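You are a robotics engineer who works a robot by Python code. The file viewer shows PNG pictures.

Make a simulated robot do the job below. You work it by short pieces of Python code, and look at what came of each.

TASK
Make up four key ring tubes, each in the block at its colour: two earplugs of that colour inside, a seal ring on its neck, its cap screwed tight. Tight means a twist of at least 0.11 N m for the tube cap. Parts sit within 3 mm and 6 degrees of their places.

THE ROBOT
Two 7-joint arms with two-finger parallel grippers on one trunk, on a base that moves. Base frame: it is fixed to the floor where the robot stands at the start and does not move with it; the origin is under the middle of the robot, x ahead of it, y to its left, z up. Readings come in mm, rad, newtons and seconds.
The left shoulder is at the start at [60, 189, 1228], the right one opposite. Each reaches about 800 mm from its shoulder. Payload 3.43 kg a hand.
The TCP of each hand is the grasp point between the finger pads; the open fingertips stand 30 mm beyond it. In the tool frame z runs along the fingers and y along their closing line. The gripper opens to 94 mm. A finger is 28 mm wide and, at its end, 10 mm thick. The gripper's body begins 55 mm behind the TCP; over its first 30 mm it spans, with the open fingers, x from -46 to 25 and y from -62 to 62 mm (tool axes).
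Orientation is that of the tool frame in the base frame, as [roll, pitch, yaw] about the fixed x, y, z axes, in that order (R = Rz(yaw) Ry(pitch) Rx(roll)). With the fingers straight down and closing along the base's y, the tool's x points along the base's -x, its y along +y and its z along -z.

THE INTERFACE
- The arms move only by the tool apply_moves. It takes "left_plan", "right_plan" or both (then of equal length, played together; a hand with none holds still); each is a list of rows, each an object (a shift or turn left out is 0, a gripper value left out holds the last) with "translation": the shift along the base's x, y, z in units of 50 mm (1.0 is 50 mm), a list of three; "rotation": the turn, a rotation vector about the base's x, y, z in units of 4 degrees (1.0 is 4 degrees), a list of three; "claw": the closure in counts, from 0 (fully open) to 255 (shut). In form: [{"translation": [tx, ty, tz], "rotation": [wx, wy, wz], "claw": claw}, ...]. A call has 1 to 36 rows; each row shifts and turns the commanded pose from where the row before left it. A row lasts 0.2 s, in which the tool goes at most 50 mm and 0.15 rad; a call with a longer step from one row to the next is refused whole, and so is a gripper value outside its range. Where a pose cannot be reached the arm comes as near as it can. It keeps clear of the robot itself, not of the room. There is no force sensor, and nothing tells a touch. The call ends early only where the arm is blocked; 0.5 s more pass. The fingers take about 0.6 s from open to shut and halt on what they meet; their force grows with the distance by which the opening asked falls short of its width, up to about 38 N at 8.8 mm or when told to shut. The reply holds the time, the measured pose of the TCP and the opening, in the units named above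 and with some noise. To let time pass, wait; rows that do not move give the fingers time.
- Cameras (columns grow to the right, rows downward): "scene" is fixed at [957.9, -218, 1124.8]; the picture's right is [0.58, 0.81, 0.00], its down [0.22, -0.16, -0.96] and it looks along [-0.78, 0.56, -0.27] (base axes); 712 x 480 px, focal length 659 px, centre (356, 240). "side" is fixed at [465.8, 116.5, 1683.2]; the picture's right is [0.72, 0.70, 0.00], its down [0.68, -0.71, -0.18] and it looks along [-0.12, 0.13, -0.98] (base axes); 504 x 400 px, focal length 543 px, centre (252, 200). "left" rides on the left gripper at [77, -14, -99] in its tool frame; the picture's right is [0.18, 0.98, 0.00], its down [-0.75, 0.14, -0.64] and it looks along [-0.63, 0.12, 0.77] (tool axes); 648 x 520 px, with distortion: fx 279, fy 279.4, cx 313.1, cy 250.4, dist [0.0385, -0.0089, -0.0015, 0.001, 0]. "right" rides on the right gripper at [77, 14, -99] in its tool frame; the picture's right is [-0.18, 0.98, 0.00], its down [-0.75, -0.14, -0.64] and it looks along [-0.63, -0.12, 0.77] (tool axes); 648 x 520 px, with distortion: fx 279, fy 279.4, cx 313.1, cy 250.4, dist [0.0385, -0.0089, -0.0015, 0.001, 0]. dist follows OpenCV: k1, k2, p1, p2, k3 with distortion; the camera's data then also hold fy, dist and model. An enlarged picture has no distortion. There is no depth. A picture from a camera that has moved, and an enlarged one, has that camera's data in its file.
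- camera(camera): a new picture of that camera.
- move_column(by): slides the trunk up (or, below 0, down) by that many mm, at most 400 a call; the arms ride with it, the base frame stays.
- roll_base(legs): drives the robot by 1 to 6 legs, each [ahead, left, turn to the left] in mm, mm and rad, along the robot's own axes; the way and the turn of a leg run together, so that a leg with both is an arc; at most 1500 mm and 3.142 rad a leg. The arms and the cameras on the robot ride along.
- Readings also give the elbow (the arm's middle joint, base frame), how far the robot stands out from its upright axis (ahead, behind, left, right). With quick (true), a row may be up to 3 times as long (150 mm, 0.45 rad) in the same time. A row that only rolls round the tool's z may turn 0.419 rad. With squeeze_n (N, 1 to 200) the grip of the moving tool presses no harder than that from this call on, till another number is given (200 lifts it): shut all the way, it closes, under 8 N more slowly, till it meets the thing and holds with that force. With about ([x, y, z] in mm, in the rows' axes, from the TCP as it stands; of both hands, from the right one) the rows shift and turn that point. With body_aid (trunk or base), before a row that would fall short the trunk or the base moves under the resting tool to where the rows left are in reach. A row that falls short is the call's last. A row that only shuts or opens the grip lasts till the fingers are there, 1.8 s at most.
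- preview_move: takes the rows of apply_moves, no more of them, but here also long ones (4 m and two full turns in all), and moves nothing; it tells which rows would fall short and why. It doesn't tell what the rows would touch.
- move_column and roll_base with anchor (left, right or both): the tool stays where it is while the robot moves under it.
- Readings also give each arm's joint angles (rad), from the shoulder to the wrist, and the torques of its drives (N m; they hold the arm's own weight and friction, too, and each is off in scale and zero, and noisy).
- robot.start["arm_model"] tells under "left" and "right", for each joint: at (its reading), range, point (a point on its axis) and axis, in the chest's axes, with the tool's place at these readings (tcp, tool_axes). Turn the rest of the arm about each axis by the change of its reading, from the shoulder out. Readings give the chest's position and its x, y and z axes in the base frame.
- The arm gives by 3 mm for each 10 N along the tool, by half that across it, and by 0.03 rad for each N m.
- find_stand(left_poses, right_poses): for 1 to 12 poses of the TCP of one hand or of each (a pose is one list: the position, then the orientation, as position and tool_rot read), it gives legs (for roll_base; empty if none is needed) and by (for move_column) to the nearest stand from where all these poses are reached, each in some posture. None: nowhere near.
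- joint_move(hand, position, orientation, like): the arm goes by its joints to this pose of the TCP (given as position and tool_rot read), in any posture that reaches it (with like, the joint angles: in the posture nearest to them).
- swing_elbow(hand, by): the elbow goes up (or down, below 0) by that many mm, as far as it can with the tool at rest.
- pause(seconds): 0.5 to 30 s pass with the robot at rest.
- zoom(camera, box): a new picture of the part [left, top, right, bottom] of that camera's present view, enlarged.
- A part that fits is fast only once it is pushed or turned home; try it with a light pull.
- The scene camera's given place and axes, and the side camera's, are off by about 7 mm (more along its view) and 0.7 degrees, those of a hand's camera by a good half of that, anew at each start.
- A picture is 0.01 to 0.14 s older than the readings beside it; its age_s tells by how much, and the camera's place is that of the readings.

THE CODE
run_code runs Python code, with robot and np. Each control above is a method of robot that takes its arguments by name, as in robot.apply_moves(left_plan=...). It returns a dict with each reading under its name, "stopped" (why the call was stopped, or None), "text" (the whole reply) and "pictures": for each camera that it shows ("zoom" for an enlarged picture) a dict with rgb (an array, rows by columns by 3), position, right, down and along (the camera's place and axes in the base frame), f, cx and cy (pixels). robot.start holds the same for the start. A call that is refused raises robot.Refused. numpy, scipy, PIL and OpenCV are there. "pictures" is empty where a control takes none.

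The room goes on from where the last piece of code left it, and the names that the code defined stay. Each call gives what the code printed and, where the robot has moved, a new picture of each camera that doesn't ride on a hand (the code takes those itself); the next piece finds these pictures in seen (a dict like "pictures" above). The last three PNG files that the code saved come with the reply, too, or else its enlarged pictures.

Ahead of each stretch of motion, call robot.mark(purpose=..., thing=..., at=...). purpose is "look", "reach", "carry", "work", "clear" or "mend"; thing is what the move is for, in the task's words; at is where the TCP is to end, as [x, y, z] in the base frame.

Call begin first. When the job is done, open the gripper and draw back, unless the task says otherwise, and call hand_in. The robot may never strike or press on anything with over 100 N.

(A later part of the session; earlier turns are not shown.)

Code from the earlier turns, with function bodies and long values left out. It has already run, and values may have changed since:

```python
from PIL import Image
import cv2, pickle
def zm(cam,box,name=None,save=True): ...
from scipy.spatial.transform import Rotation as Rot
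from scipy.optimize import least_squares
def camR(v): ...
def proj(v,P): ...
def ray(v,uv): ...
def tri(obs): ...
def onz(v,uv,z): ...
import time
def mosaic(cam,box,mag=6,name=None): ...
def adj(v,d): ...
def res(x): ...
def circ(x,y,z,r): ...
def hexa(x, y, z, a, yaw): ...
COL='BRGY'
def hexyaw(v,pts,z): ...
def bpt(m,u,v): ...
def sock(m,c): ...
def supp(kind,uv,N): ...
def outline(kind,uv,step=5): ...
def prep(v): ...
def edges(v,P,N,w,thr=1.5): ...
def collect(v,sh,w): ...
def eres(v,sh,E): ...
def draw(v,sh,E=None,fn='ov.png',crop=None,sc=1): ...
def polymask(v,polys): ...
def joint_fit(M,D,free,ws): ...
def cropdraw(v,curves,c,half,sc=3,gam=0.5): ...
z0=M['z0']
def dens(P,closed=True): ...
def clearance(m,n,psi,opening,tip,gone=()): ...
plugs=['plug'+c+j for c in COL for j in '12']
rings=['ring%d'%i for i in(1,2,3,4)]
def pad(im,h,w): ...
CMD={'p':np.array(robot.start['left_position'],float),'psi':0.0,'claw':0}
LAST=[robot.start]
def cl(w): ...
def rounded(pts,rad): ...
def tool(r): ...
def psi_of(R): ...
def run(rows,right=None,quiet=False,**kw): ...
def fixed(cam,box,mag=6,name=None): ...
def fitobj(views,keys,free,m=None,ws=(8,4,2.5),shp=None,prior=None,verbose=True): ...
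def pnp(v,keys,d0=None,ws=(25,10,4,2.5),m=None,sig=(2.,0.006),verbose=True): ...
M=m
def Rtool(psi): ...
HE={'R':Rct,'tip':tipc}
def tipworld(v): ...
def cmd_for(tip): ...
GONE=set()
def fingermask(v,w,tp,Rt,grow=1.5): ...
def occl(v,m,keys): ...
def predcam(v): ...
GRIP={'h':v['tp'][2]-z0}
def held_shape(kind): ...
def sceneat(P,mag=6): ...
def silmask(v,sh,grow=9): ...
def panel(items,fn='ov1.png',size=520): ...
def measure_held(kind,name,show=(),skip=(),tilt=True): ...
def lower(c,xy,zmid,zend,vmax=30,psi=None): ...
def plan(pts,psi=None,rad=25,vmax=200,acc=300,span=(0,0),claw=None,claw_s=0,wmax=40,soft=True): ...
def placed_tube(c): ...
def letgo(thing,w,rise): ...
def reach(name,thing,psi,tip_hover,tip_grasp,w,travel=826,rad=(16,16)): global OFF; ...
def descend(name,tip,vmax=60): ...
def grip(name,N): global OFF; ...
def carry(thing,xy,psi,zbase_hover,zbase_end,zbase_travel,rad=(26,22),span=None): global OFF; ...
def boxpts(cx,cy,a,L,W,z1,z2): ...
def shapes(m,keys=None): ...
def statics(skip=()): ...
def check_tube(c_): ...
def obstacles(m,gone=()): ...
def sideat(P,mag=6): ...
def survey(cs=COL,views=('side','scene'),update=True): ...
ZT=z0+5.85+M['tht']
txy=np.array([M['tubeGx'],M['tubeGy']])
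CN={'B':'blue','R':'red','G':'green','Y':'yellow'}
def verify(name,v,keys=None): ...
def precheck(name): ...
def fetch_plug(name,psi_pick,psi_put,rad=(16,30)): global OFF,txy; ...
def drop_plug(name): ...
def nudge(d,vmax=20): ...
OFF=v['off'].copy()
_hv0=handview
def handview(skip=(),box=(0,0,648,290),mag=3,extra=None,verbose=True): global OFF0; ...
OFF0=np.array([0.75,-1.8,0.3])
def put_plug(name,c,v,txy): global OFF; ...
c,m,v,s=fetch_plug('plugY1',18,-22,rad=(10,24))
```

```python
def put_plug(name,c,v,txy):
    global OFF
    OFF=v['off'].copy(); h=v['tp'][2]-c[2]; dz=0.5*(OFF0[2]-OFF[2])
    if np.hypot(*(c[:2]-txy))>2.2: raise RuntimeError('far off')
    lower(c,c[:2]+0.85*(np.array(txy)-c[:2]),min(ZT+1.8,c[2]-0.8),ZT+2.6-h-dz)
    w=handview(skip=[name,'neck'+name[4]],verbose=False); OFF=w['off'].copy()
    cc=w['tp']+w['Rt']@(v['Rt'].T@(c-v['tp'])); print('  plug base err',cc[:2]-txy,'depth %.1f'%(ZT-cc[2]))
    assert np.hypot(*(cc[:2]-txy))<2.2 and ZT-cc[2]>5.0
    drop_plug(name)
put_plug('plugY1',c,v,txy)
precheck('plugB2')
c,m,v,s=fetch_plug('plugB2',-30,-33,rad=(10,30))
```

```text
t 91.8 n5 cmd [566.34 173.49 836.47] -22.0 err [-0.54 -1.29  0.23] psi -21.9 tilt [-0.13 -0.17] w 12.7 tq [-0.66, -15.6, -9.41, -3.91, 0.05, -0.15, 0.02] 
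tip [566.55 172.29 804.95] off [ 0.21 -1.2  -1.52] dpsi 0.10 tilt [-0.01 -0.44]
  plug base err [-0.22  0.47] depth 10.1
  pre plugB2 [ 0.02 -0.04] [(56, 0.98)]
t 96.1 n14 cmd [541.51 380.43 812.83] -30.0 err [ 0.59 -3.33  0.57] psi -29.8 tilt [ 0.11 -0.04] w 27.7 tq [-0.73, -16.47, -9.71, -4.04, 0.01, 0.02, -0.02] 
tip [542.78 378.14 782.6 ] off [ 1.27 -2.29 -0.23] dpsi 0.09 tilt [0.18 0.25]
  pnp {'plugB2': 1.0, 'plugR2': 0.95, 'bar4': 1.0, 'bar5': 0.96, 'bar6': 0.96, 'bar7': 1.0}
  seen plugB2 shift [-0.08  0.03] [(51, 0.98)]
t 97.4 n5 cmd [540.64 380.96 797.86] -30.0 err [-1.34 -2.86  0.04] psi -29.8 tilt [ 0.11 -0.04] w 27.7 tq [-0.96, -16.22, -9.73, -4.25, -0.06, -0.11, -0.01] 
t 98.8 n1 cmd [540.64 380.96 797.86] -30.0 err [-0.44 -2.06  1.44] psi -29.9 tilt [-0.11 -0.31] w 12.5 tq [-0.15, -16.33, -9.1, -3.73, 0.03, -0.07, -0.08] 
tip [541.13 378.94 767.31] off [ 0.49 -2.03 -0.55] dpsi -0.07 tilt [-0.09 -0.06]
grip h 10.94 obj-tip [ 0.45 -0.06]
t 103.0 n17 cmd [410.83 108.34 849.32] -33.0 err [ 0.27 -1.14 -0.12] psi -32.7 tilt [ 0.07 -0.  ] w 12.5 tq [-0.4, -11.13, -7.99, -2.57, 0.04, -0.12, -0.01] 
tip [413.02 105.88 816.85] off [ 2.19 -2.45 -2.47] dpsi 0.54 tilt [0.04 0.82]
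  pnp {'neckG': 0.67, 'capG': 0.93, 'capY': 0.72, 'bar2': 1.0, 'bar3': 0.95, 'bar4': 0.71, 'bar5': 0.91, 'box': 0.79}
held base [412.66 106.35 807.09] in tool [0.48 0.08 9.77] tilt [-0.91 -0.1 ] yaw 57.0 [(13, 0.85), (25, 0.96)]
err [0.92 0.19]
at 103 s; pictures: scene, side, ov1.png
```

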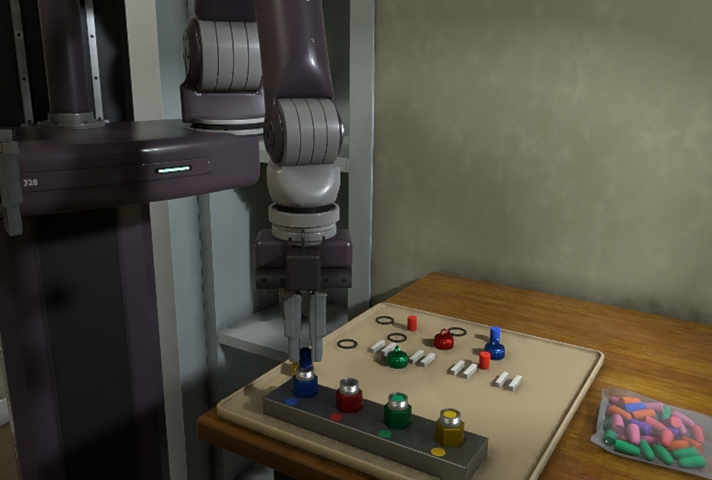

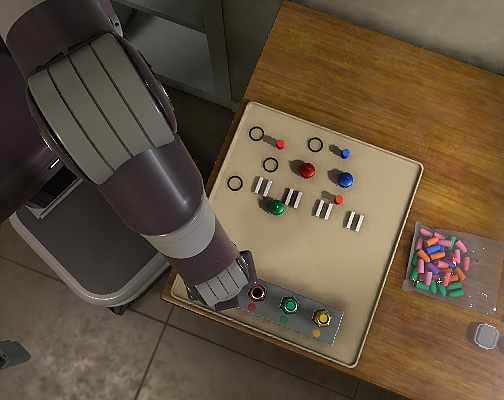

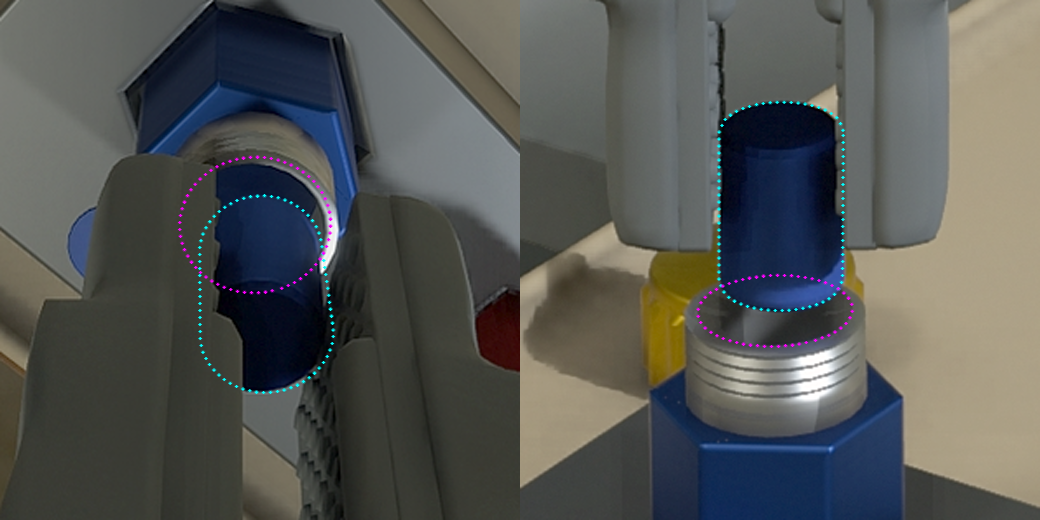

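```python
from scipy.spatial import ConvexHull
def body(X,grow=0.4):
    eq=ConvexHull(X).equations; eq=np.unique(np.round(eq,4),axis=0); return eq[:,:3],eq[:,3]-grow
def cyl(x,y,z1,z2,r):
    t=np.arange(20)*np.pi/10; return np.array([[x+r*np.cos(a),y+r*np.sin(a),z] for z in(z1,z2) for a in t])
RINGON=set(); CAPON=set()
def bodies(m):
    B={'box':body(boxpts(m['Bx'],m['By'],m['Ba'],m['BL'],m['BW'],z0,z0+m['BH']),-0.3)}
    for i in range(8): B['bar%d'%i]=body(boxpts(m['bar%du'%i],m['bar%dv'%i],m['bara'],m['barW'],m['barL'],z0,z0+m['barH']))
    for c in COL:
        k='tube'+c; x,y,zb=m[k+'x'],m[k+'y'],z0+m.get(k+'z',0)
        B[k]=body(np.r_[hexa(x,y,zb,m['ta'],m[k+'a']),hexa(x,y,zb+m['thh']-0.6,m['ta'],m[k+'a'])],0.3)
        B['nk'+c]=body(cyl(x,y,zb+m['thh'],zb+m['tht'],m['tno']))
        k='cap'+c; zb=z0+m.get(k+'z',0)
        if k not in GONE or c in CAPON: B[k]=body(cyl(m[k+'x'],m[k+'y'],zb,zb+13.3,13.1)); B[k+'e']=body(cyl(m[k+'x'],m[k+'y'],zb+13,zb+25.5,5.8))
    for n in plugs:
        if n not in GONE: B[n]=body(cyl(m[n+'x'],m[n+'y'],z0,z0+19,6.6))
    for n in rings:
        if n not in GONE or n in RINGON: zb=z0+m.get(n+'z',0); B[n]=body(cyl(m[n+'x'],m[n+'y'],zb,zb+m['rh'],m['ro']))
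    return B
def handbodies(tp,Rt,w,g=0.7):
    B={}
    for s in(1,-1):
        B['fa%d'%s]=body(tp+np.array([[x,s*y,z] for x in(-14,14) for y in(w/2+g,w/2+11) for z in(-0.2,-27)])@Rt.T,g)
        B['fb%d'%s]=body(tp+np.array([[x,s*y,z] for x in(-14.3,14.3) for y in(w/2-0.3,w/2+18) for z in(-24,-85)])@Rt.T,g)
    B['palm']=body(tp+np.array([[x,y,z] for x in(-46,27) for y in(-64,64) for z in(-83,-110)])@Rt.T,g)
    return B
def hidden(o,X3,B,own):
    D=X3-o; L=np.linalg.norm(D,axis=1); hid=np.zeros(len(X3),bool)
    for k,(A,b) in B.items():
        if k in own: continue
        num=-(A@o+b)[None]; den=D@A.T
        with np.errstate(divide='ignore',invalid='ignore'): t=num/den
        tin=np.where(den<0,t,-np.inf).max(1); tout=np.where(den>0,t,np.inf).min(1)
        hid|=(tin<tout)&(tin<1-0.9/L)&(tout>0)
    return hid
def lift3(v,X,P):
    # 3D points behind outline samples: nearest point on the chords between hull vertices
    uv=proj(v,X); idx=cv2.convexHull(uv.astype(np.float32),returnPoints=False)[:,0]; a,b=uv[idx],uv[np.roll(idx,-1)]; A,Bv=X[idx],X[np.roll(idx,-1)]
    e=b-a; t=(((P[:,None]-a[None])*e[None]).sum(2)/np.maximum((e*e).sum(1),1e-9)).clip(0,1); d=np.linalg.norm(a[None]+t[...,None]*e[None]-P[:,None],axis=2); j=d.argmin(1)
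    return A[j]+t[np.arange(len(P)),j][:,None]*(Bv[j]-A[j])
def owners(k):
    if k[0]=='h': return {'held'}
    if k[:4] in('neck','nout'): return {'nk'+k[4]}
    if k[:3]=='top': return {'tube'+k[3]}
    if k[:3] in('dot','soc','box'): return {'box'}
    if k[:4]=='ring': return {k[:5]}
    return {k}
def collect2(v,sh,w,B):
    out={}
    for k,(kind,X) in sh.items():
        if ((X-v['position'])@v['along']).min()<20: continue
        uv=proj(v,X); H,W=v['rgb'].shape[:2]
        if uv[:,0].max()<0 or uv[:,1].max()<0 or uv[:,0].min()>W or uv[:,1].min()>H: continue
        P,N=outline(kind,uv,step=4)
        if len(P)==0: continue
        X3=lift3(v,X,P); ok=~hidden(v['position'],X3,B,owners(k))
        if k[:4]=='tube': ok&=X3[:,2]>z0+(21 if k in GONE else -1)
        Q,N=edges({kk:vv for kk,vv in v.items() if kk!='mask'},P[ok],N[ok],w)
        if len(Q)>=5: out[k]=(N,(Q*N).sum(1),Q)
    return out
def statics2(skip=()):
    ks=['box']+['dot'+c for c in COL]+['bar%d'%i for i in range(8)]
    for c in COL:
        ks+=['sock'+c,'top'+c]
        if c not in CAPON: ks+=['neck'+c,'nout'+c]
        if 'cap'+c not in GONE or c in CAPON: ks+=['cap'+c]
    for n in plugs+rings:
        if n not in GONE or n in RINGON: ks+=[n]+([n+'i'] if n[0]=='r' and n not in RINGON else [])
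    return [k for k in ks if k not in skip and k[:-1] not in skip]
RB=np.array([1.05,0.95,-0.7]); CAL2=[]
HR={'plug':(6.6,19),'ring':None,'cap':(13.1,13.3)}
def locate(kind=None,name=None,show=(),skip=(),pic=True,raws=None,tiltsd=0.02,half=26):
    global OFF,OFF0
    p,R=tool(LAST[0]); w=LAST[0]['left_gripper_width']
    tp0=0.5*(p-[0,0,30]+RB)+0.5*(CMD['p']-[0,0,30]+OFF0); R0=Rtool(CMD['psi'])
    raw=raws[0] if raws else mosaic('left',[0,0,648,290],3); prep(raw)
    s=None
    if kind:
        s=raws[1] if raws else sceneat(tp0-[0,0,GRIP['h']/2+4]); prep(s); shp=held_shape(kind)
        base=shp({'hx':0,'hy':0,'hz':0,'ha':0})
    sh=shapes(M,statics2(list(skip)+([name] if name else []))); B0=bodies(M); B0.pop(name,None); B0.pop(str(name)+'e',None)
    def state(x):
        tp=tp0+x[:3]; Rt=Rot.from_rotvec(x[3:6]).as_matrix()@R0; Rc=HE['R']@Rt.T
        v=dict(raw); v['right'],v['down'],v['along']=Rc; v['position']=tp-Rc.T@HE['tip']
        if not kind: return tp,Rt,v,None,None,None
        c=tp+Rt@x[6:9]; Ro=Rt@Rot.from_rotvec([x[9],x[10],0]).as_matrix()@R0.T
        return tp,Rt,v,c,Ro,{k:(kd,X@Ro.T+c) for k,(kd,X) in base.items()}
    xp=np.r_[np.zeros(6),GRIP['o'][0],0,GRIP['h'],0,0] if kind else np.zeros(6); x=xp.copy()
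    sd=np.array([.8,.8,.8,.004,.004,.003,1.,.3,.8,tiltsd,tiltsd])[:len(x)]/4
    for wd in(12,7,4,2.5):
        tp,Rt,v,c,Ro,hs=state(x); B={**B0,**handbodies(tp,Rt,w)}
        if kind and HR[kind]: B['held']=body(cyl(0,0,0,HR[kind][1],HR[kind][0])@Ro.T+c)
        if kind=='cap': B['helde']=body(cyl(0,0,13,25.5,5.8)@Ro.T+c)
        if kind=='ring':
            for i in range(12):
                t=np.array([i,i+.5,i+1])*np.pi/6; X=np.array([[r*np.cos(a),r*np.sin(a),z] for r in(M['ri']+.4,M['ro']) for a in t for z in(0,M['rh'])]); B['hr%d'%i]=body(X@Ro.T+c,0.35)
        E=collect2(v,sh,wd,B); Bh={k:b for k,b in B.items() if k[:2]!='hr'}
        if kind: Eh=collect2(v,hs,wd,Bh); Es=collect2(s,hs,wd*1.2,Bh)
        sg=max(0.7,wd/5)
        def f(x):
            tp,Rt,v,c,Ro,hs=state(x); r=[eres(v,sh,E)/sg]
            if kind: r+=[eres(v,hs,Eh)/sg,eres(s,hs,Es)/sg]
            r=np.concatenate(r); r=np.sign(r)*np.sqrt(np.log1p(r*r))
            return np.r_[r,(x-xp)/sd*0.5]
        x=least_squares(f,x,x_scale=sd*4,max_nfev=15).x
    tp,Rt,v,c,Ro,hs=state(x); inl=lambda e:(len(e),round(float(np.mean(abs(e)<1.2)),2) if len(e) else 0)
    off=tp-(CMD['p']-[0,0,30]); OFF=off.copy()
    if not raws: OFF0=0.55*OFF0+0.45*off; CAL2.append((CMD['p'].copy(),CMD['psi'],tp,Rt,p,R))
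    v.update(tp=tp,Rt=Rt,off=off,raws=(raw,s),E=E,B=B)
    print('tip',tp,'off',off,'vs read',tp-(p+R@[0,0,30]),'rot',np.degrees(x[3:6]),inl(eres(v,sh,E)))
    if kind:
        print('  held',c,'in tool',x[6:9],'tilt',np.degrees(Ro[:2,2]),inl(eres(v,hs,Eh)),inl(eres(s,hs,Es))); v['Ro']=Ro; v['o']=x[6:9]
        if pic: q={**hs,**shapes(M,list(show))}; panel([(v,q,c+[0,0,2],half),(s,q,c+[0,0,2],half)])
    return c,v,s
def drawE(v,E,fn,sc=0.8):
    im=v['rgb'].copy(); sh=shapes(M)
    sh.update(shapes(M,['top'+c for c in COL]))
    for k,(N,d,Q) in E.items():
        e=eres(v,sh,{k:E[k]})
        for q,r in zip(Q,e): cv2.circle(im,(int(q[0]),int(q[1])),2,(0,255,0) if abs(r)<1.2 else (255,0,0),-1)
    Image.fromarray(cv2.resize(im,None,fx=sc,fy=sc,interpolation=cv2.INTER_AREA)).save(fn)
OFF0=np.array([0.7,-2.0,-0.4]); t=time.time()
c,v,s=locate('plug','plugB2',['neckB','topB']); print('err',c[:2]-txy,time.time()-t); drawE(v,v['E'],'ov2.png',0.7)
```

```text
tip [411.94 106.95 817.99] off [ 1.11 -1.39 -1.34] vs read [ 0.81 -0.25 -1.21] rot [ 0.18 -0.09  0.08] (392, 0.9)
  held [412.08 106.91 806.82] in tool [-0.14  0.   11.17] tilt [ 0.26 -0.53] (31, 1.0) (41, 0.98)
err [0.33 0.75] 10.450904607772827
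at 103 s; pictures: ov1.png, ov2.png
```

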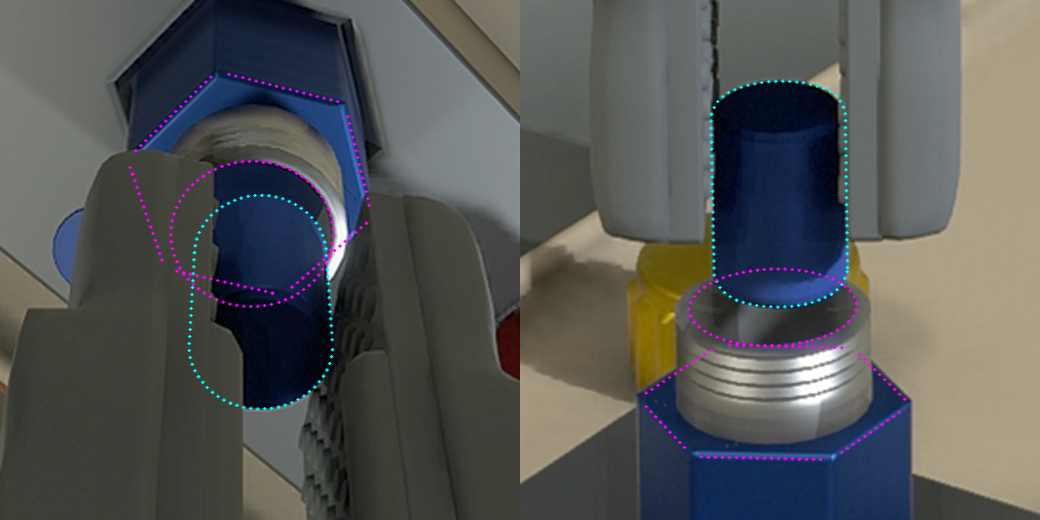

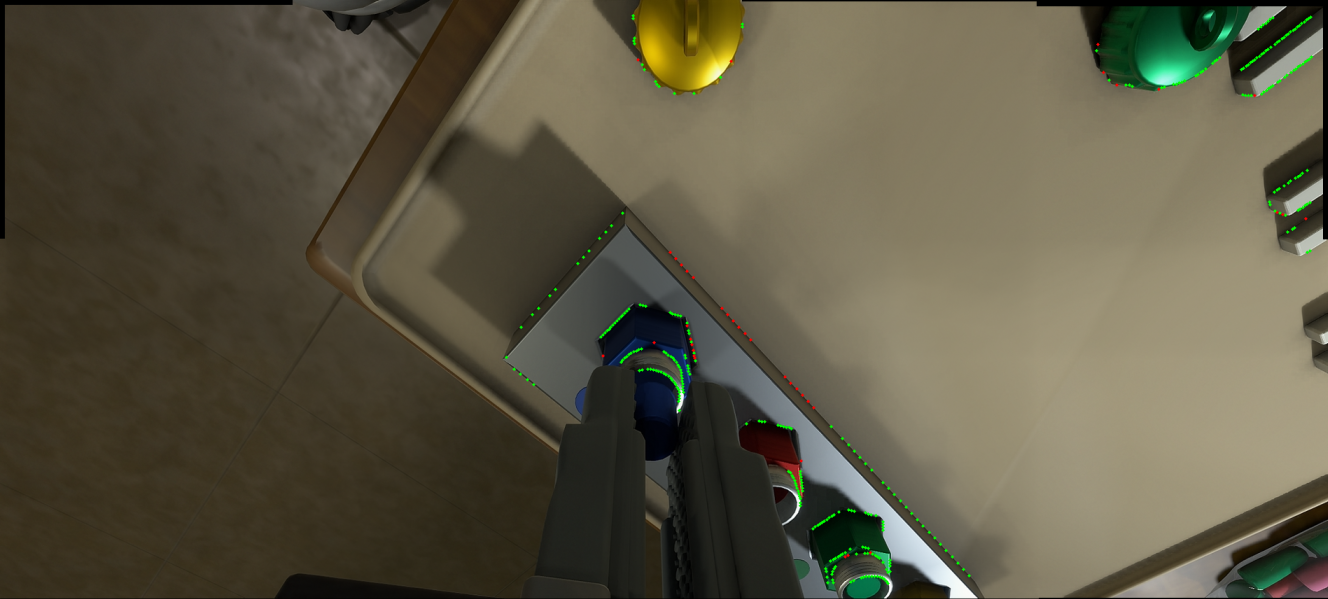

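```python
def handview(skip=(),verbose=False,**k):
    c,v,s=locate(skip=[q for q in skip if q[:4]!='neck']); w=LAST[0]['left_gripper_width']; v['mask']=fingermask(v,w,v['tp'],v['Rt']); v['q']=''; return v
def fetch_plug(name,psi_pick,psi_put,rad=(16,30),w=28):
    global OFF,txy
    c_=name[4]; thing=CN[c_]+' earplug'
    v=reach(name,thing,psi_pick,26,11,w,travel=818,rad=rad); verify(name,v)
    OFF=0.5*(v['off']+OFF0); descend(name,11.2); v=grip(name,10)
    assert 11.5<LAST[0]['left_gripper_width']<14.5
    txy=np.array([M['tube%sx'%c_],M['tube%sy'%c_]]); carry(thing,txy,psi_put,ZT+4.5,ZT-8,ZT+18,rad=(35,12))
    c,v,s=locate('plug',name,['neck'+c_]); print('err',c[:2]-txy)
    return c,v,s
put_plug('plugB2',c,v,txy)
precheck('plugB1')
c,v,s=fetch_plug('plugB1',-40,-37,rad=(10,30))
```

```text
t 104.1 n5 cmd [410.55 107.7  837.61] -33.0 err [ 0.05 -1.9   0.49] psi -32.7 tilt [ 0.07 -0.  ] w 12.5 tq [-0.46, -11.28, -7.77, -2.18, 0.05, -0.15, -0.04] 
tip [411.37 106.75 806.54] off [ 0.82 -0.95 -1.07] vs read [ 0.73  0.95 -1.56] rot [ 0.09 -0.16  0.05] (265, 0.9)
  plug base err [-0.23  0.54] depth 8.6
  pre plugB1 [ 0.07 -0.  ] [(44, 0.98)]
t 108.6 n16 cmd [405.83 406.16 813.3 ] -40.0 err [ 0.47 -2.36  1.1 ] psi -40.0 tilt [-0.02 -0.03] w 28.9 tq [-0.42, -13.24, -8.19, -2.69, -0.03, -0.03, -0.02] 
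tip [407.01 404.75 782.86] off [ 1.19 -1.4  -0.44] vs read [ 0.72  0.97 -1.54] rot [ 0.24 -0.05 -0.04] (731, 0.96)
  pnp 
  seen plugB1 shift [-0.12 -0.03] [(49, 1.0)]
t 109.7 n5 cmd [405.58 406.17 798.14] -40.0 err [-1.58 -3.17  2.16] psi -40.0 tilt [-0.02 -0.03] w 28.9 tq [-0.61, -12.81, -8.16, -2.62, -0.06, -0.16, 0.01] 
t 111.2 n1 cmd [405.58 406.17 798.14] -40.0 err [-0.58 -3.37  2.06] psi -40.0 tilt [-0.07  0.01] w 12.7 tq [-0.27, -12.97, -8.49, -2.68, 0.0, -0.12, 0.02] 
tip [406.51 403.33 767.99] off [ 0.93 -2.85 -0.16] vs read [ 1.54  0.52 -2.21] rot [ 0.28  0.07 -0.02] (580, 0.93)
grip h 11.62 obj-tip [0.17 1.45]
t 115.7 n17 cmd [411.42 107.72 850.51] -37.0 err [-0.52 -0.82  0.99] psi -36.9 tilt [0.18 0.05] w 12.6 tq [-1.09, -11.01, -7.53, -2.56, -0.05, -0.09, 0.01] 
tip [411.98 107.32 820.11] off [ 0.56 -0.4  -0.4 ] vs read [ 0.99  0.39 -1.39] rot [ 0.15 -0.25 -0.06] (394, 0.87)
  held [411.41 107.69 808.06] in tool [ 0.7  -0.11 12.05] tilt [ 0.21 -0.26] (34, 1.0) (44, 1.0)
err [-0.34  1.54]
at 116 s; pictures: scene, side, ov1.png
```

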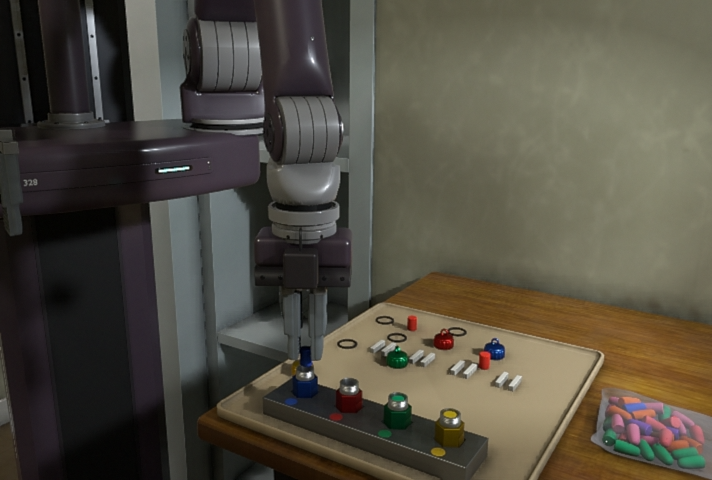

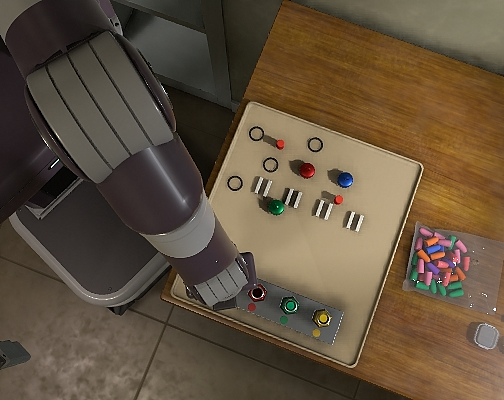

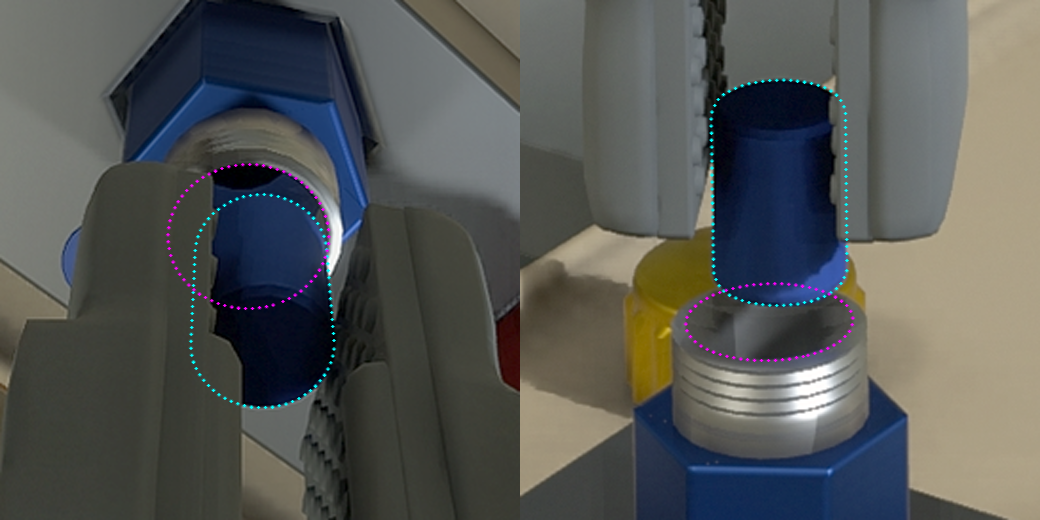

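```python
put_plug('plugB1',c,v,txy)
precheck('plugR2')
c,v,s=fetch_plug('plugR2',-56,-37,rad=(10,22),w=26)
```

```text
t 117.1 n5 cmd [411.71 106.41 836.95] -37.0 err [-1.91 -2.11  0.85] psi -36.9 tilt [0.25 0.14] w 12.6 tq [-0.31, -11.54, -7.65, -2.28, -0.02, -0.11, -0.01] 
tip [412.09 105.55 806.56] off [ 0.38 -0.86 -0.4 ] vs read [ 2.16  1.17 -1.25] rot [-0.13 -0.15 -0.03] (281, 0.86)
  plug base err [-0.25 -0.3 ] depth 9.4
  pre plugR2 [ 0.07 -0.04] [(50, 1.0)]
t 121.7 n15 cmd [452.65 337.73 812.78] -56.0 err [-0.25 -2.73  1.92] psi -55.7 tilt [-0.25 -0.1 ] w 25.9 tq [-0.77, -13.12, -8.72, -3.42, 0.06, 0.04, -0.01] 
tip [453.73 336.   782.5 ] off [ 1.08 -1.74 -0.29] vs read [ 1.46  1.05 -2.2 ] rot [0.32 0.05 0.34] (714, 0.95)
  pnp 
  seen plugR2 shift [-0.02 -0.08] [(50, 1.0)]
t 122.9 n5 cmd [452.31 338.19 797.89] -56.0 err [-0.21 -4.09  0.01] psi -55.7 tilt [-0.33 -0.09] w 25.9 tq [-0.65, -13.6, -8.31, -2.76, -0.04, -0.15, 0.02] 
t 124.5 n1 cmd [452.31 338.19 797.89] -56.0 err [-0.11 -4.09 -0.19] psi -56.1 tilt [-0.16 -0.04] w 12.6 tq [-0.56, -14.14, -8.36, -2.69, -0.05, -0.11, 0.01] 
tip [454.15 336.35 767.79] off [ 1.84 -1.84 -0.09] vs read [2.03 2.27 0.09] rot [ 0.25 -0.05 -0.04] (601, 0.95)
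grip h 11.43 obj-tip [-0.89  0.27]
t 128.2 n15 cmd [462.38 128.8  850.1 ] -37.0 err [-1.98 -3.2   0.9 ] psi -37.2 tilt [-0.17 -0.13] w 12.6 tq [-0.42, -12.69, -8.54, -3.12, -0.03, 0.0, 0.02] 
tip [462.69 126.91 819.89] off [ 0.31 -1.89 -0.21] vs read [ 2.38  1.38 -1.11] rot [-0.38 -0.15 -0.32] (620, 0.95)
  held [461.68 127.56 808.5 ] in tool [ 1.27 -0.05 11.38] tilt [0.11 0.11] (38, 1.0) (46, 1.0)
err [-1.39 -0.09]
at 128 s; pictures: scene, side, ov1.png
```

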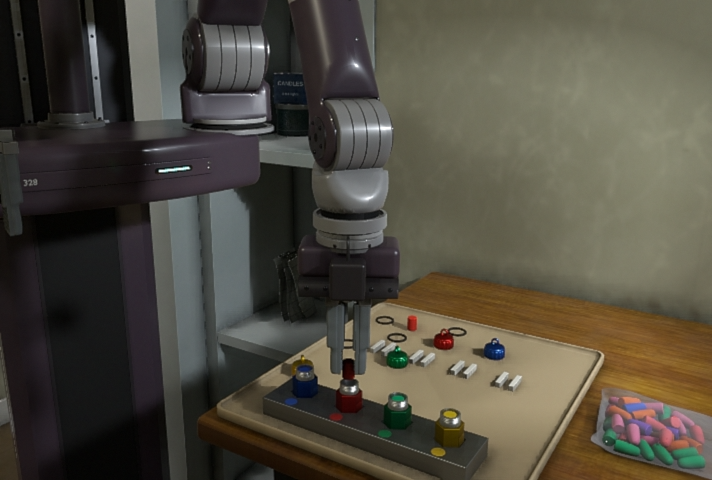

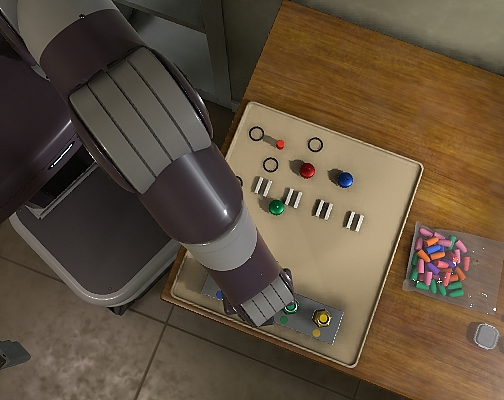

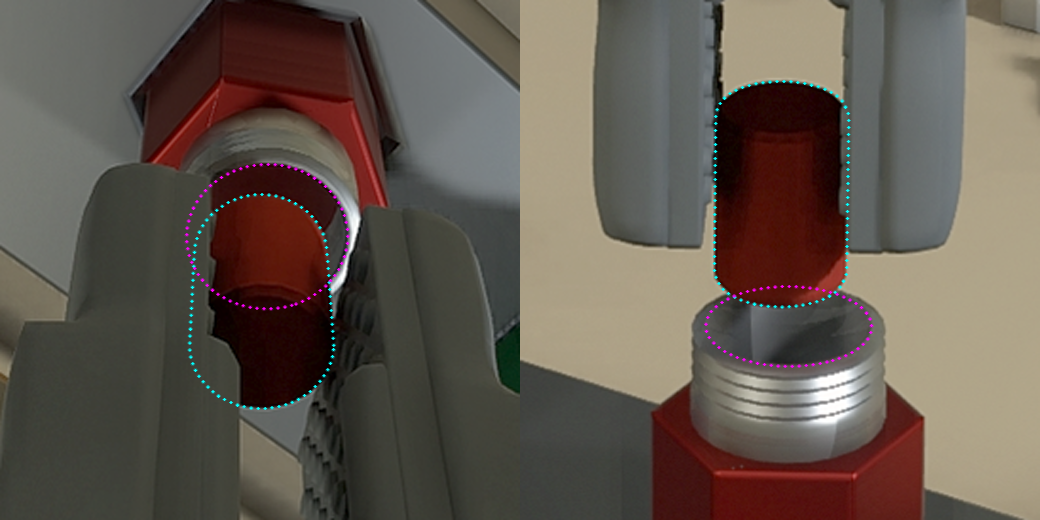

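```python
put_plug('plugR2',c,v,txy)
precheck('plugR1')
c,v,s=fetch_plug('plugR1',-37,-37,rad=(10,30))
```

```text
t 129.6 n5 cmd [463.56 128.88 836.75] -37.0 err [-0.76 -2.68  0.15] psi -36.9 tilt [-0.12 -0.16] w 12.6 tq [-0.59, -12.64, -8.14, -2.9, 0.02, -0.11, -0.06] 
tip [464.54 127.68 806.31] off [ 0.98 -1.19 -0.44] vs read [ 1.8   1.57 -0.59] rot [-0.44 -0.    0.1 ] (539, 0.91)
  plug base err [0.42 0.67] depth 9.0
  pre plugR1 [ 0.32 -0.27] [(48, 1.0)]
t 133.6 n15 cmd [313.45 339.65 812.69] -37.0 err [-1.35 -1.35 -0.59] psi -36.8 tilt [-0.16 -0.21] w 27.9 tq [-0.67, -10.41, -6.73, -0.94, -0.04, -0.1, 0.01] 
tip [314.67 338.83 781.59] off [ 1.22 -0.83 -1.1 ] vs read [ 2.65  0.64 -0.51] rot [0.17 0.25 0.23] (444, 0.99)
  pnp 
  seen plugR1 shift [-0.15  0.03] [(51, 1.0)]
t 134.8 n5 cmd [313.22 339.18 798.45] -37.0 err [ 0.88 -2.58 -0.95] psi -36.8 tilt [-0.25 -0.14] w 27.9 tq [-0.7, -10.08, -6.7, -0.78, -0.03, -0.11, 0.05] 
t 136.4 n1 cmd [313.22 339.18 798.45] -37.0 err [-1.02 -1.58  0.35] psi -36.9 tilt [ 0.04 -0.14] w 12.6 tq [-0.18, -8.22, -5.67, -0.1, 0.09, 0.11, -0.06] 
tip [315.2  338.08 768.31] off [ 1.97 -1.1  -0.15] vs read [ 2.98  0.56 -0.49] rot [ 0.16 -0.04  0.12] (431, 1.0)
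grip h 11.94 obj-tip [-0.84  0.09]
t 139.7 n16 cmd [462.19 128.36 850.81] -37.0 err [-0.69 -1.26  1.69] psi -36.9 tilt [-0.12 -0.16] w 12.6 tq [-0.7, -12.21, -8.45, -3.09, 0.01, -0.11, -0.04] 
tip [463.24 127.27 820.77] off [ 1.05 -1.09 -0.04] vs read [ 1.81  0.26 -1.73] rot [-0.41 -0.14  0.14] (619, 0.93)
  held [462.75 128.12 809.02] in tool [ 0.98  0.43 11.74] tilt [-0.21 -0.09] (24, 0.83) (52, 0.79)
err [-0.32  0.47]
at 140 s; pictures: scene, side, ov1.png
```

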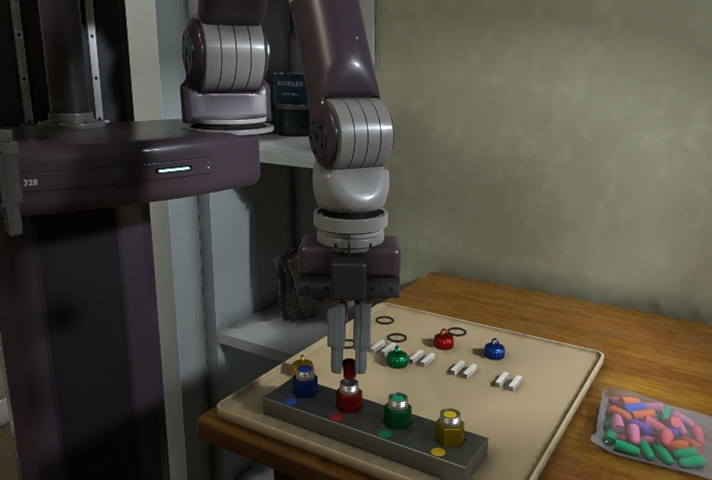

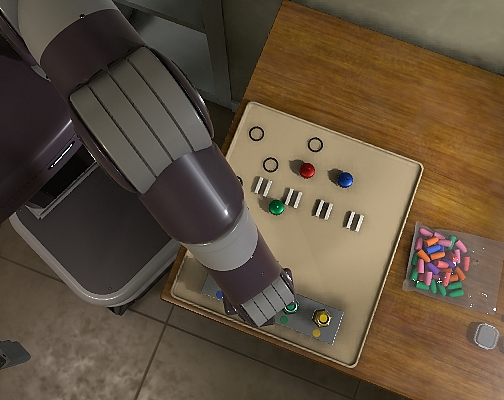

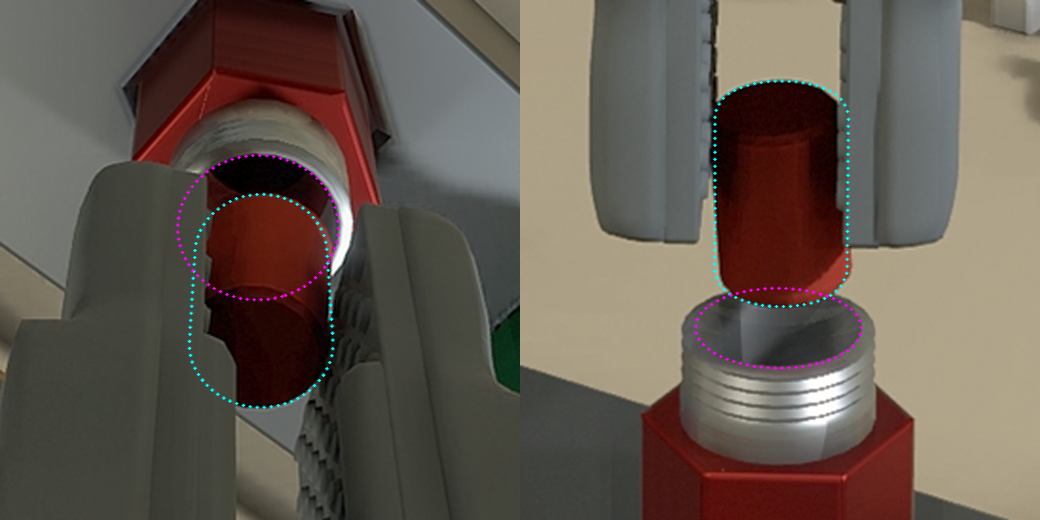

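```python
put_plug('plugR1',c,v,txy)
precheck('ring2')
for n in rings: print(n,[(p,float(clearance(M,n,p,37,0,list(GONE))[0])) for p in(-80,-67,-55,-45,-37,0,10,23,35)])
v=reach('ring2','seal ring',-58,6,0,37,travel=818,rad=(10,30)); verify('ring2',v,['ring2','ring2i'])
m=fitobj([v,sceneat([M['ring2x'],M['ring2y'],z0])],['ring2','ring2i'],['ring2x','ring2y','ro','ri','rh'])
survey()
a=sceneat([*sock(M,'R'),800],mag=4); Image.fromarray(a['rgb']).save('in.png')
```

```text
t 141.0 n5 cmd [462.47 127.96 836.68] -37.0 err [-1.27 -2.56  0.62] psi -36.9 tilt [-0.12 -0.16] w 12.6 tq [-0.65, -12.28, -8.43, -3.13, -0.05, -0.12, -0.01] 
tip [462.74 125.63 806.38] off [ 0.27 -2.32 -0.3 ] vs read [ 1.6   0.32 -0.92] rot [-0.47 -0.12  0.09] (508, 0.94)
  plug base err [-0.83 -1.17] depth 9.3
  pre ring2 [-0.02  0.04] [(56, 1.0)]
ring1 [(-80, 0.0), (-67, 0.4), (-55, 0.0), (-45, 0.0), (-37, 0.0), (0, 5.5), (10, 9.6), (23, 15.9), (35, 11.0)]
ring2 [(-80, 9.8), (-67, 13.2), (-55, 11.3), (-45, 8.5), (-37, 5.7), (0, 0.0), (10, 0.0), (23, 0.0), (35, 0.0)]
ring3 [(-80, 8.6), (-67, 14.7), (-55, 8.9), (-45, 4.7), (-37, 1.9), (0, 0.0), (10, 0.0), (23, 0.0), (35, 0.0)]
ring4 [(-80, 0.0), (-67, 0.0), (-55, 0.0), (-45, 0.0), (-37, 0.0), (0, 2.9), (10, 7.0), (23, 13.2), (35, 7.6)]
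t 144.9 n15 cmd [325.35 303.72 792.65] -58.0 err [-1.05 -2.82  0.85] psi -57.6 tilt [-0.17 -0.11] w 36.7 tq [-0.55, -9.79, -6.97, -0.9, -0.06, -0.16, 0.02] 
tip [325.84 302.18 762.44] off [ 0.49 -1.54 -0.2 ] vs read [ 1.63  1.34 -1.06] rot [0.2  0.08 0.36] (678, 0.97)
  pnp 
  seen ring2 shift [ 0.01 -0.  ] [(105, 0.98)]
{'ring2x': 326.185, 'ring2y': 302.04, 'ro': 13.372, 'ri': 10.298, 'rh': 2.404} [(105, 0.99), (86, 1.0)]
B [0.07 0.12] 5.89 [(69, 0.93), (86, 0.92)]
R [-0.09 -0.26] 5.96 [(75, 0.95), (83, 0.9)]
G [0.27 0.1 ] 6.0 [(71, 0.9), (91, 0.93)]
Y [-0.1  -0.23] 6.04 [(73, 0.95), (118, 0.94)]
at 145 s; pictures: scene, side, in.png
```

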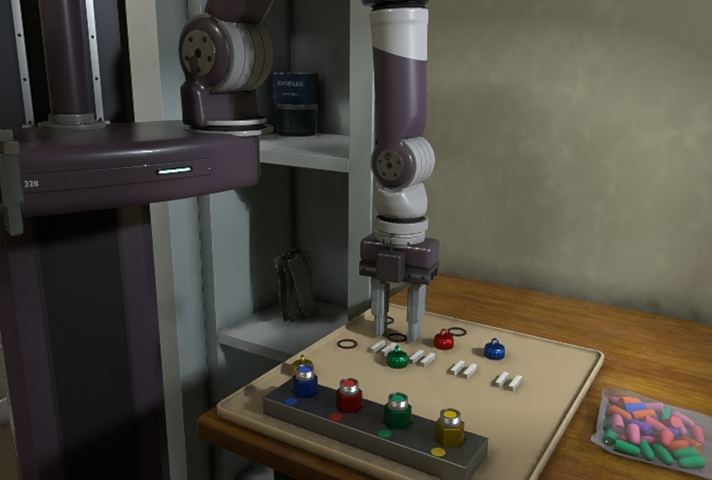

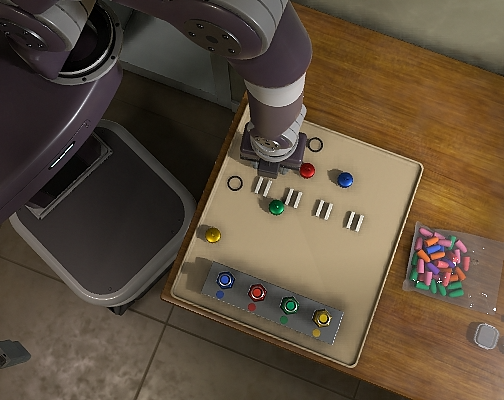

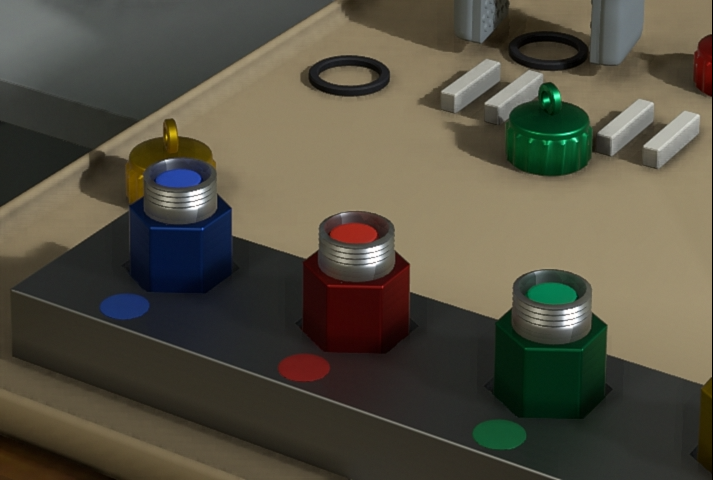

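```python
M['ro'],M['ri'],M['rh']=13.38,10.29,2.4
for c_ in COL: M['tube%sz'%c_]=5.96
ZT=z0+5.96+M['tht']; ZH=z0+5.96+M['thh']
OFF=v['off'].copy(); descend('ring2',0.1,vmax=20)
v=handview(); print('tip over tray',v['tp'][2]-z0)
if -0.8<v['tp'][2]-z0<0.9:
    v=grip('ring2',6)
    c,v,s=locate('ring','ring2',[])
```

```text
t 145.6 n3 cmd [325.68 303.59 786.67] -58.0 err [ 1.32 -2.39  0.93] psi -58.0 tilt [-0.16 -0.03] w 36.7 tq [-0.65, -10.19, -6.37, -0.66, 0.01, -0.14, 0.03] 
tip [326.99 302.03 756.91] off [ 1.31 -1.56  0.24] vs read [ 0.07  0.84 -0.69] rot [ 0.17  0.14 -0.14] (661, 0.96)
tip over tray 0.5421338618713207
t 146.8 n1 cmd [325.68 303.59 786.67] -58.0 err [-1.38 -2.69  1.43] psi -58.0 tilt [-0.31  0.01] w 25.9 tq [-1.09, -9.86, -6.41, -0.86, 0.05, -0.24, -0.08] 
tip [326.09 301.43 756.84] off [ 0.4  -2.16  0.17] vs read [ 1.95  0.53 -1.26] rot [ 0.16  0.19 -0.08] (574, 0.96)
grip h 0.48 obj-tip [0.09 0.62]
tip [326.08 301.43 756.84] off [ 0.4  -2.16  0.18] vs read [ 1.95  0.53 -1.26] rot [ 0.16  0.19 -0.08] (557, 0.95)
  held [325.89 301.74 756.39] in tool [ 0.36 -0.    0.46] tilt [0.13 0.01] (89, 0.99) (75, 1.0)
at 147 s; pictures: scene, side, ov1.png
```

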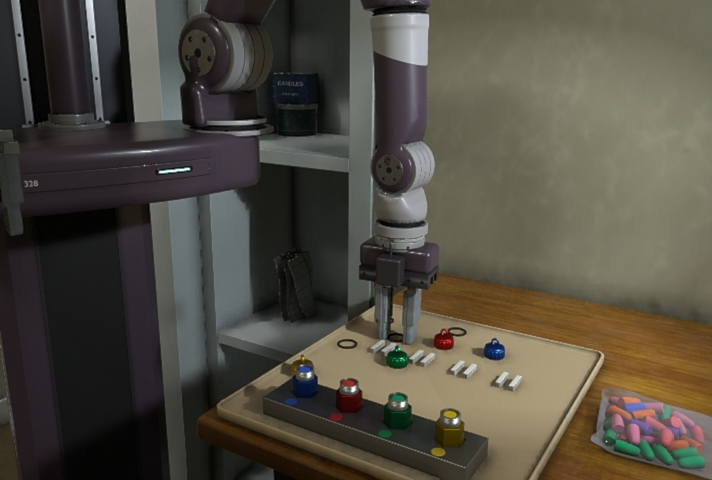

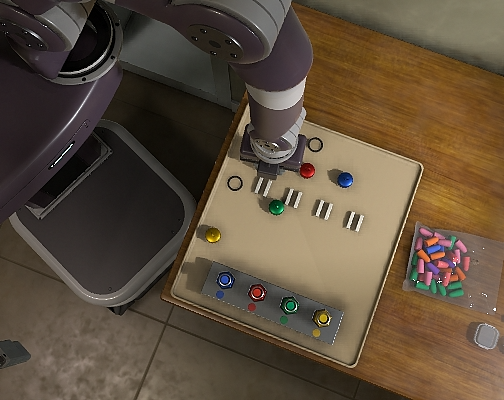

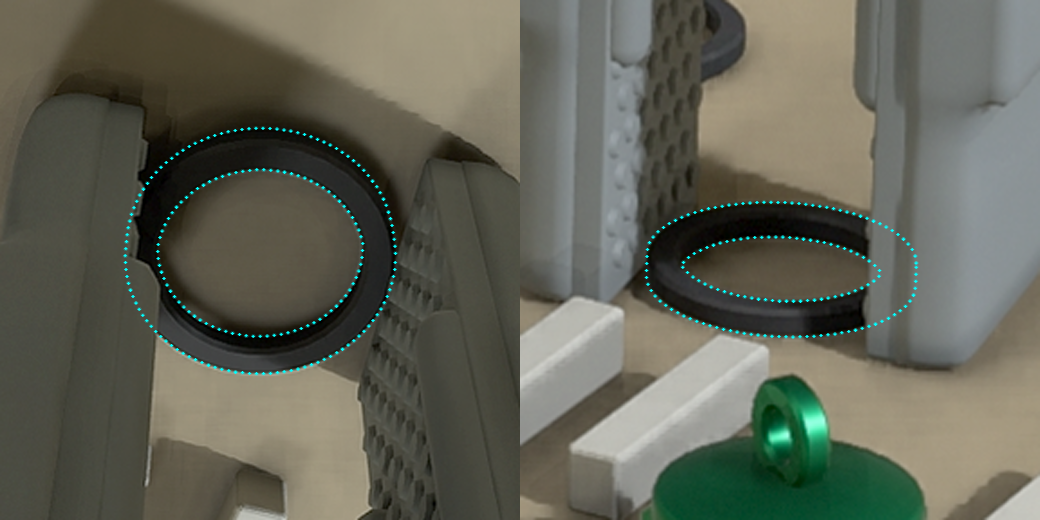

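```python
def tube_xy(c_): return np.array([M['tube%sx'%c_],M['tube%sy'%c_]])
GRIP['o']=np.array([v['o'][0],0,0]); GRIP['h']=v['o'][2]
txy=tube_xy('G'); carry('seal ring',txy,-37,ZT+3.2,ZH+0.8,ZT+18,rad=(32,12))
c,v,s=locate('ring','ring2',['neckG','noutG'],half=22); print('err',c[:2]-txy,'over rim',c[2]-ZT)
```

```text
t 150.2 n16 cmd [514.63 151.67 837.59] -37.0 err [ 0.17 -3.17 -0.09] psi -36.8 tilt [ 0.04 -0.14] w 25.9 tq [-0.75, -14.7, -8.78, -3.45, 0.0, -0.12, -0.03] 
tip [515.63 149.26 807.76] off [ 1.   -2.42  0.17] vs read [0.81 0.83 0.26] rot [-0.27 -0.2   0.12] (660, 0.9)
  held [515.51 149.35 807.07] in tool [0.15 0.01 0.69] tilt [-0.45 -0.04] (130, 1.0) (122, 0.89)
err [ 0.61 -0.55] over rim 3.029154386702089
at 150 s; pictures: scene, side, ov1.png
```

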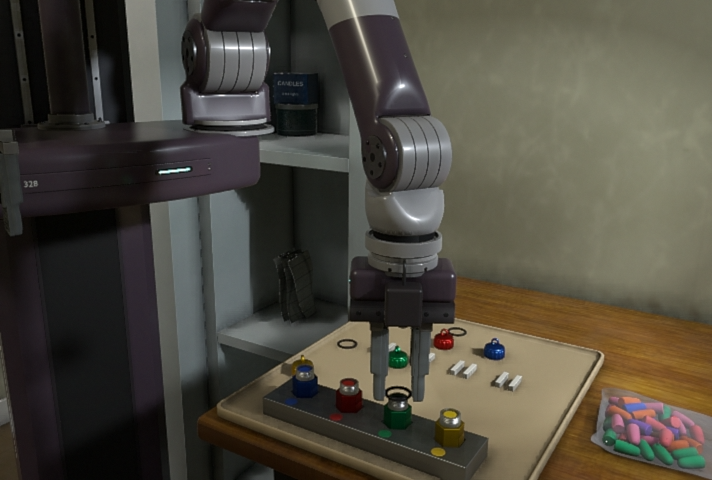

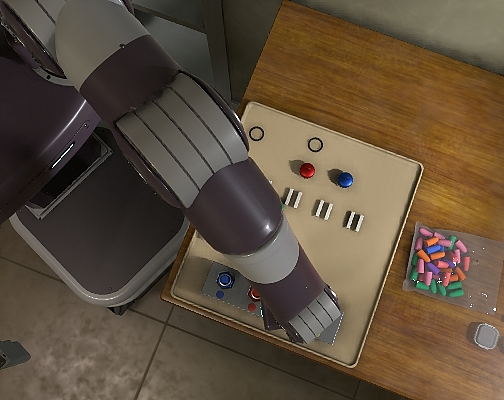

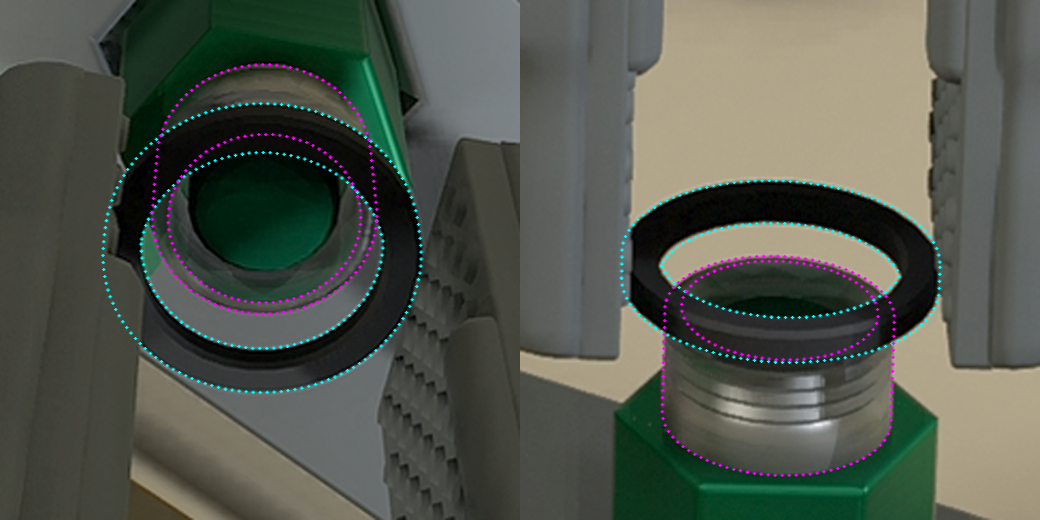

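```python
nudge([*(0.85*(txy-c[:2])),ZT+1.1-c[2]])
c,v,s=locate('ring','ring2',['neckG','noutG'],half=22,pic=False); print('err',c[:2]-txy,'over rim',c[2]-ZT)
if np.hypot(*(c[:2]-txy))<0.5:
    nudge([*(0.6*(txy-c[:2])),ZT-2.5-c[2]])
    c,v,s=locate('ring','ring2',['neckG','noutG'],half=22); print('err',c[:2]-txy,'over rim',c[2]-ZT)
```

```text
t 151.1 n2 cmd [514.11 152.14 835.66] -37.0 err [ 0.59 -4.34  2.54] psi -36.8 tilt [ 0.04 -0.14] w 25.9 tq [-1.14, -14.57, -8.65, -3.25, 0.03, -0.16, 0.01] 
tip [515.33 149.55 805.67] off [ 1.22 -2.59  0.01] vs read [ 0.62  1.82 -2.53] rot [-0.32 -0.07  0.02] (676, 0.91)
  held [515.09 149.7  805.22] in tool [ 0.29 -0.02  0.45] tilt [-0.21  0.07] (118, 1.0) (132, 0.9)
err [ 0.19 -0.2 ] over rim 1.1762258008305935
t 152.1 n3 cmd [514.   152.27 831.98] -37.0 err [ 0.1  -3.07 -0.18] psi -36.8 tilt [ 0.04 -0.14] w 25.9 tq [-0.62, -14.72, -8.87, -3.18, 0.0, -0.11, -0.01] 
tip [515.19 149.52 801.  ] off [ 1.2  -2.75 -0.98] vs read [ 1.07  0.39 -0.8 ] rot [-0.26 -0.14  0.07] (677, 0.91)
  held [515.04 149.64 800.31] in tool [0.2  0.   0.69] tilt [-0.33  0.18] (62, 0.98) (105, 0.99)
err [ 0.13 -0.27] over rim -3.735350394524744
at 152 s; pictures: scene, side, ov1.png
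```

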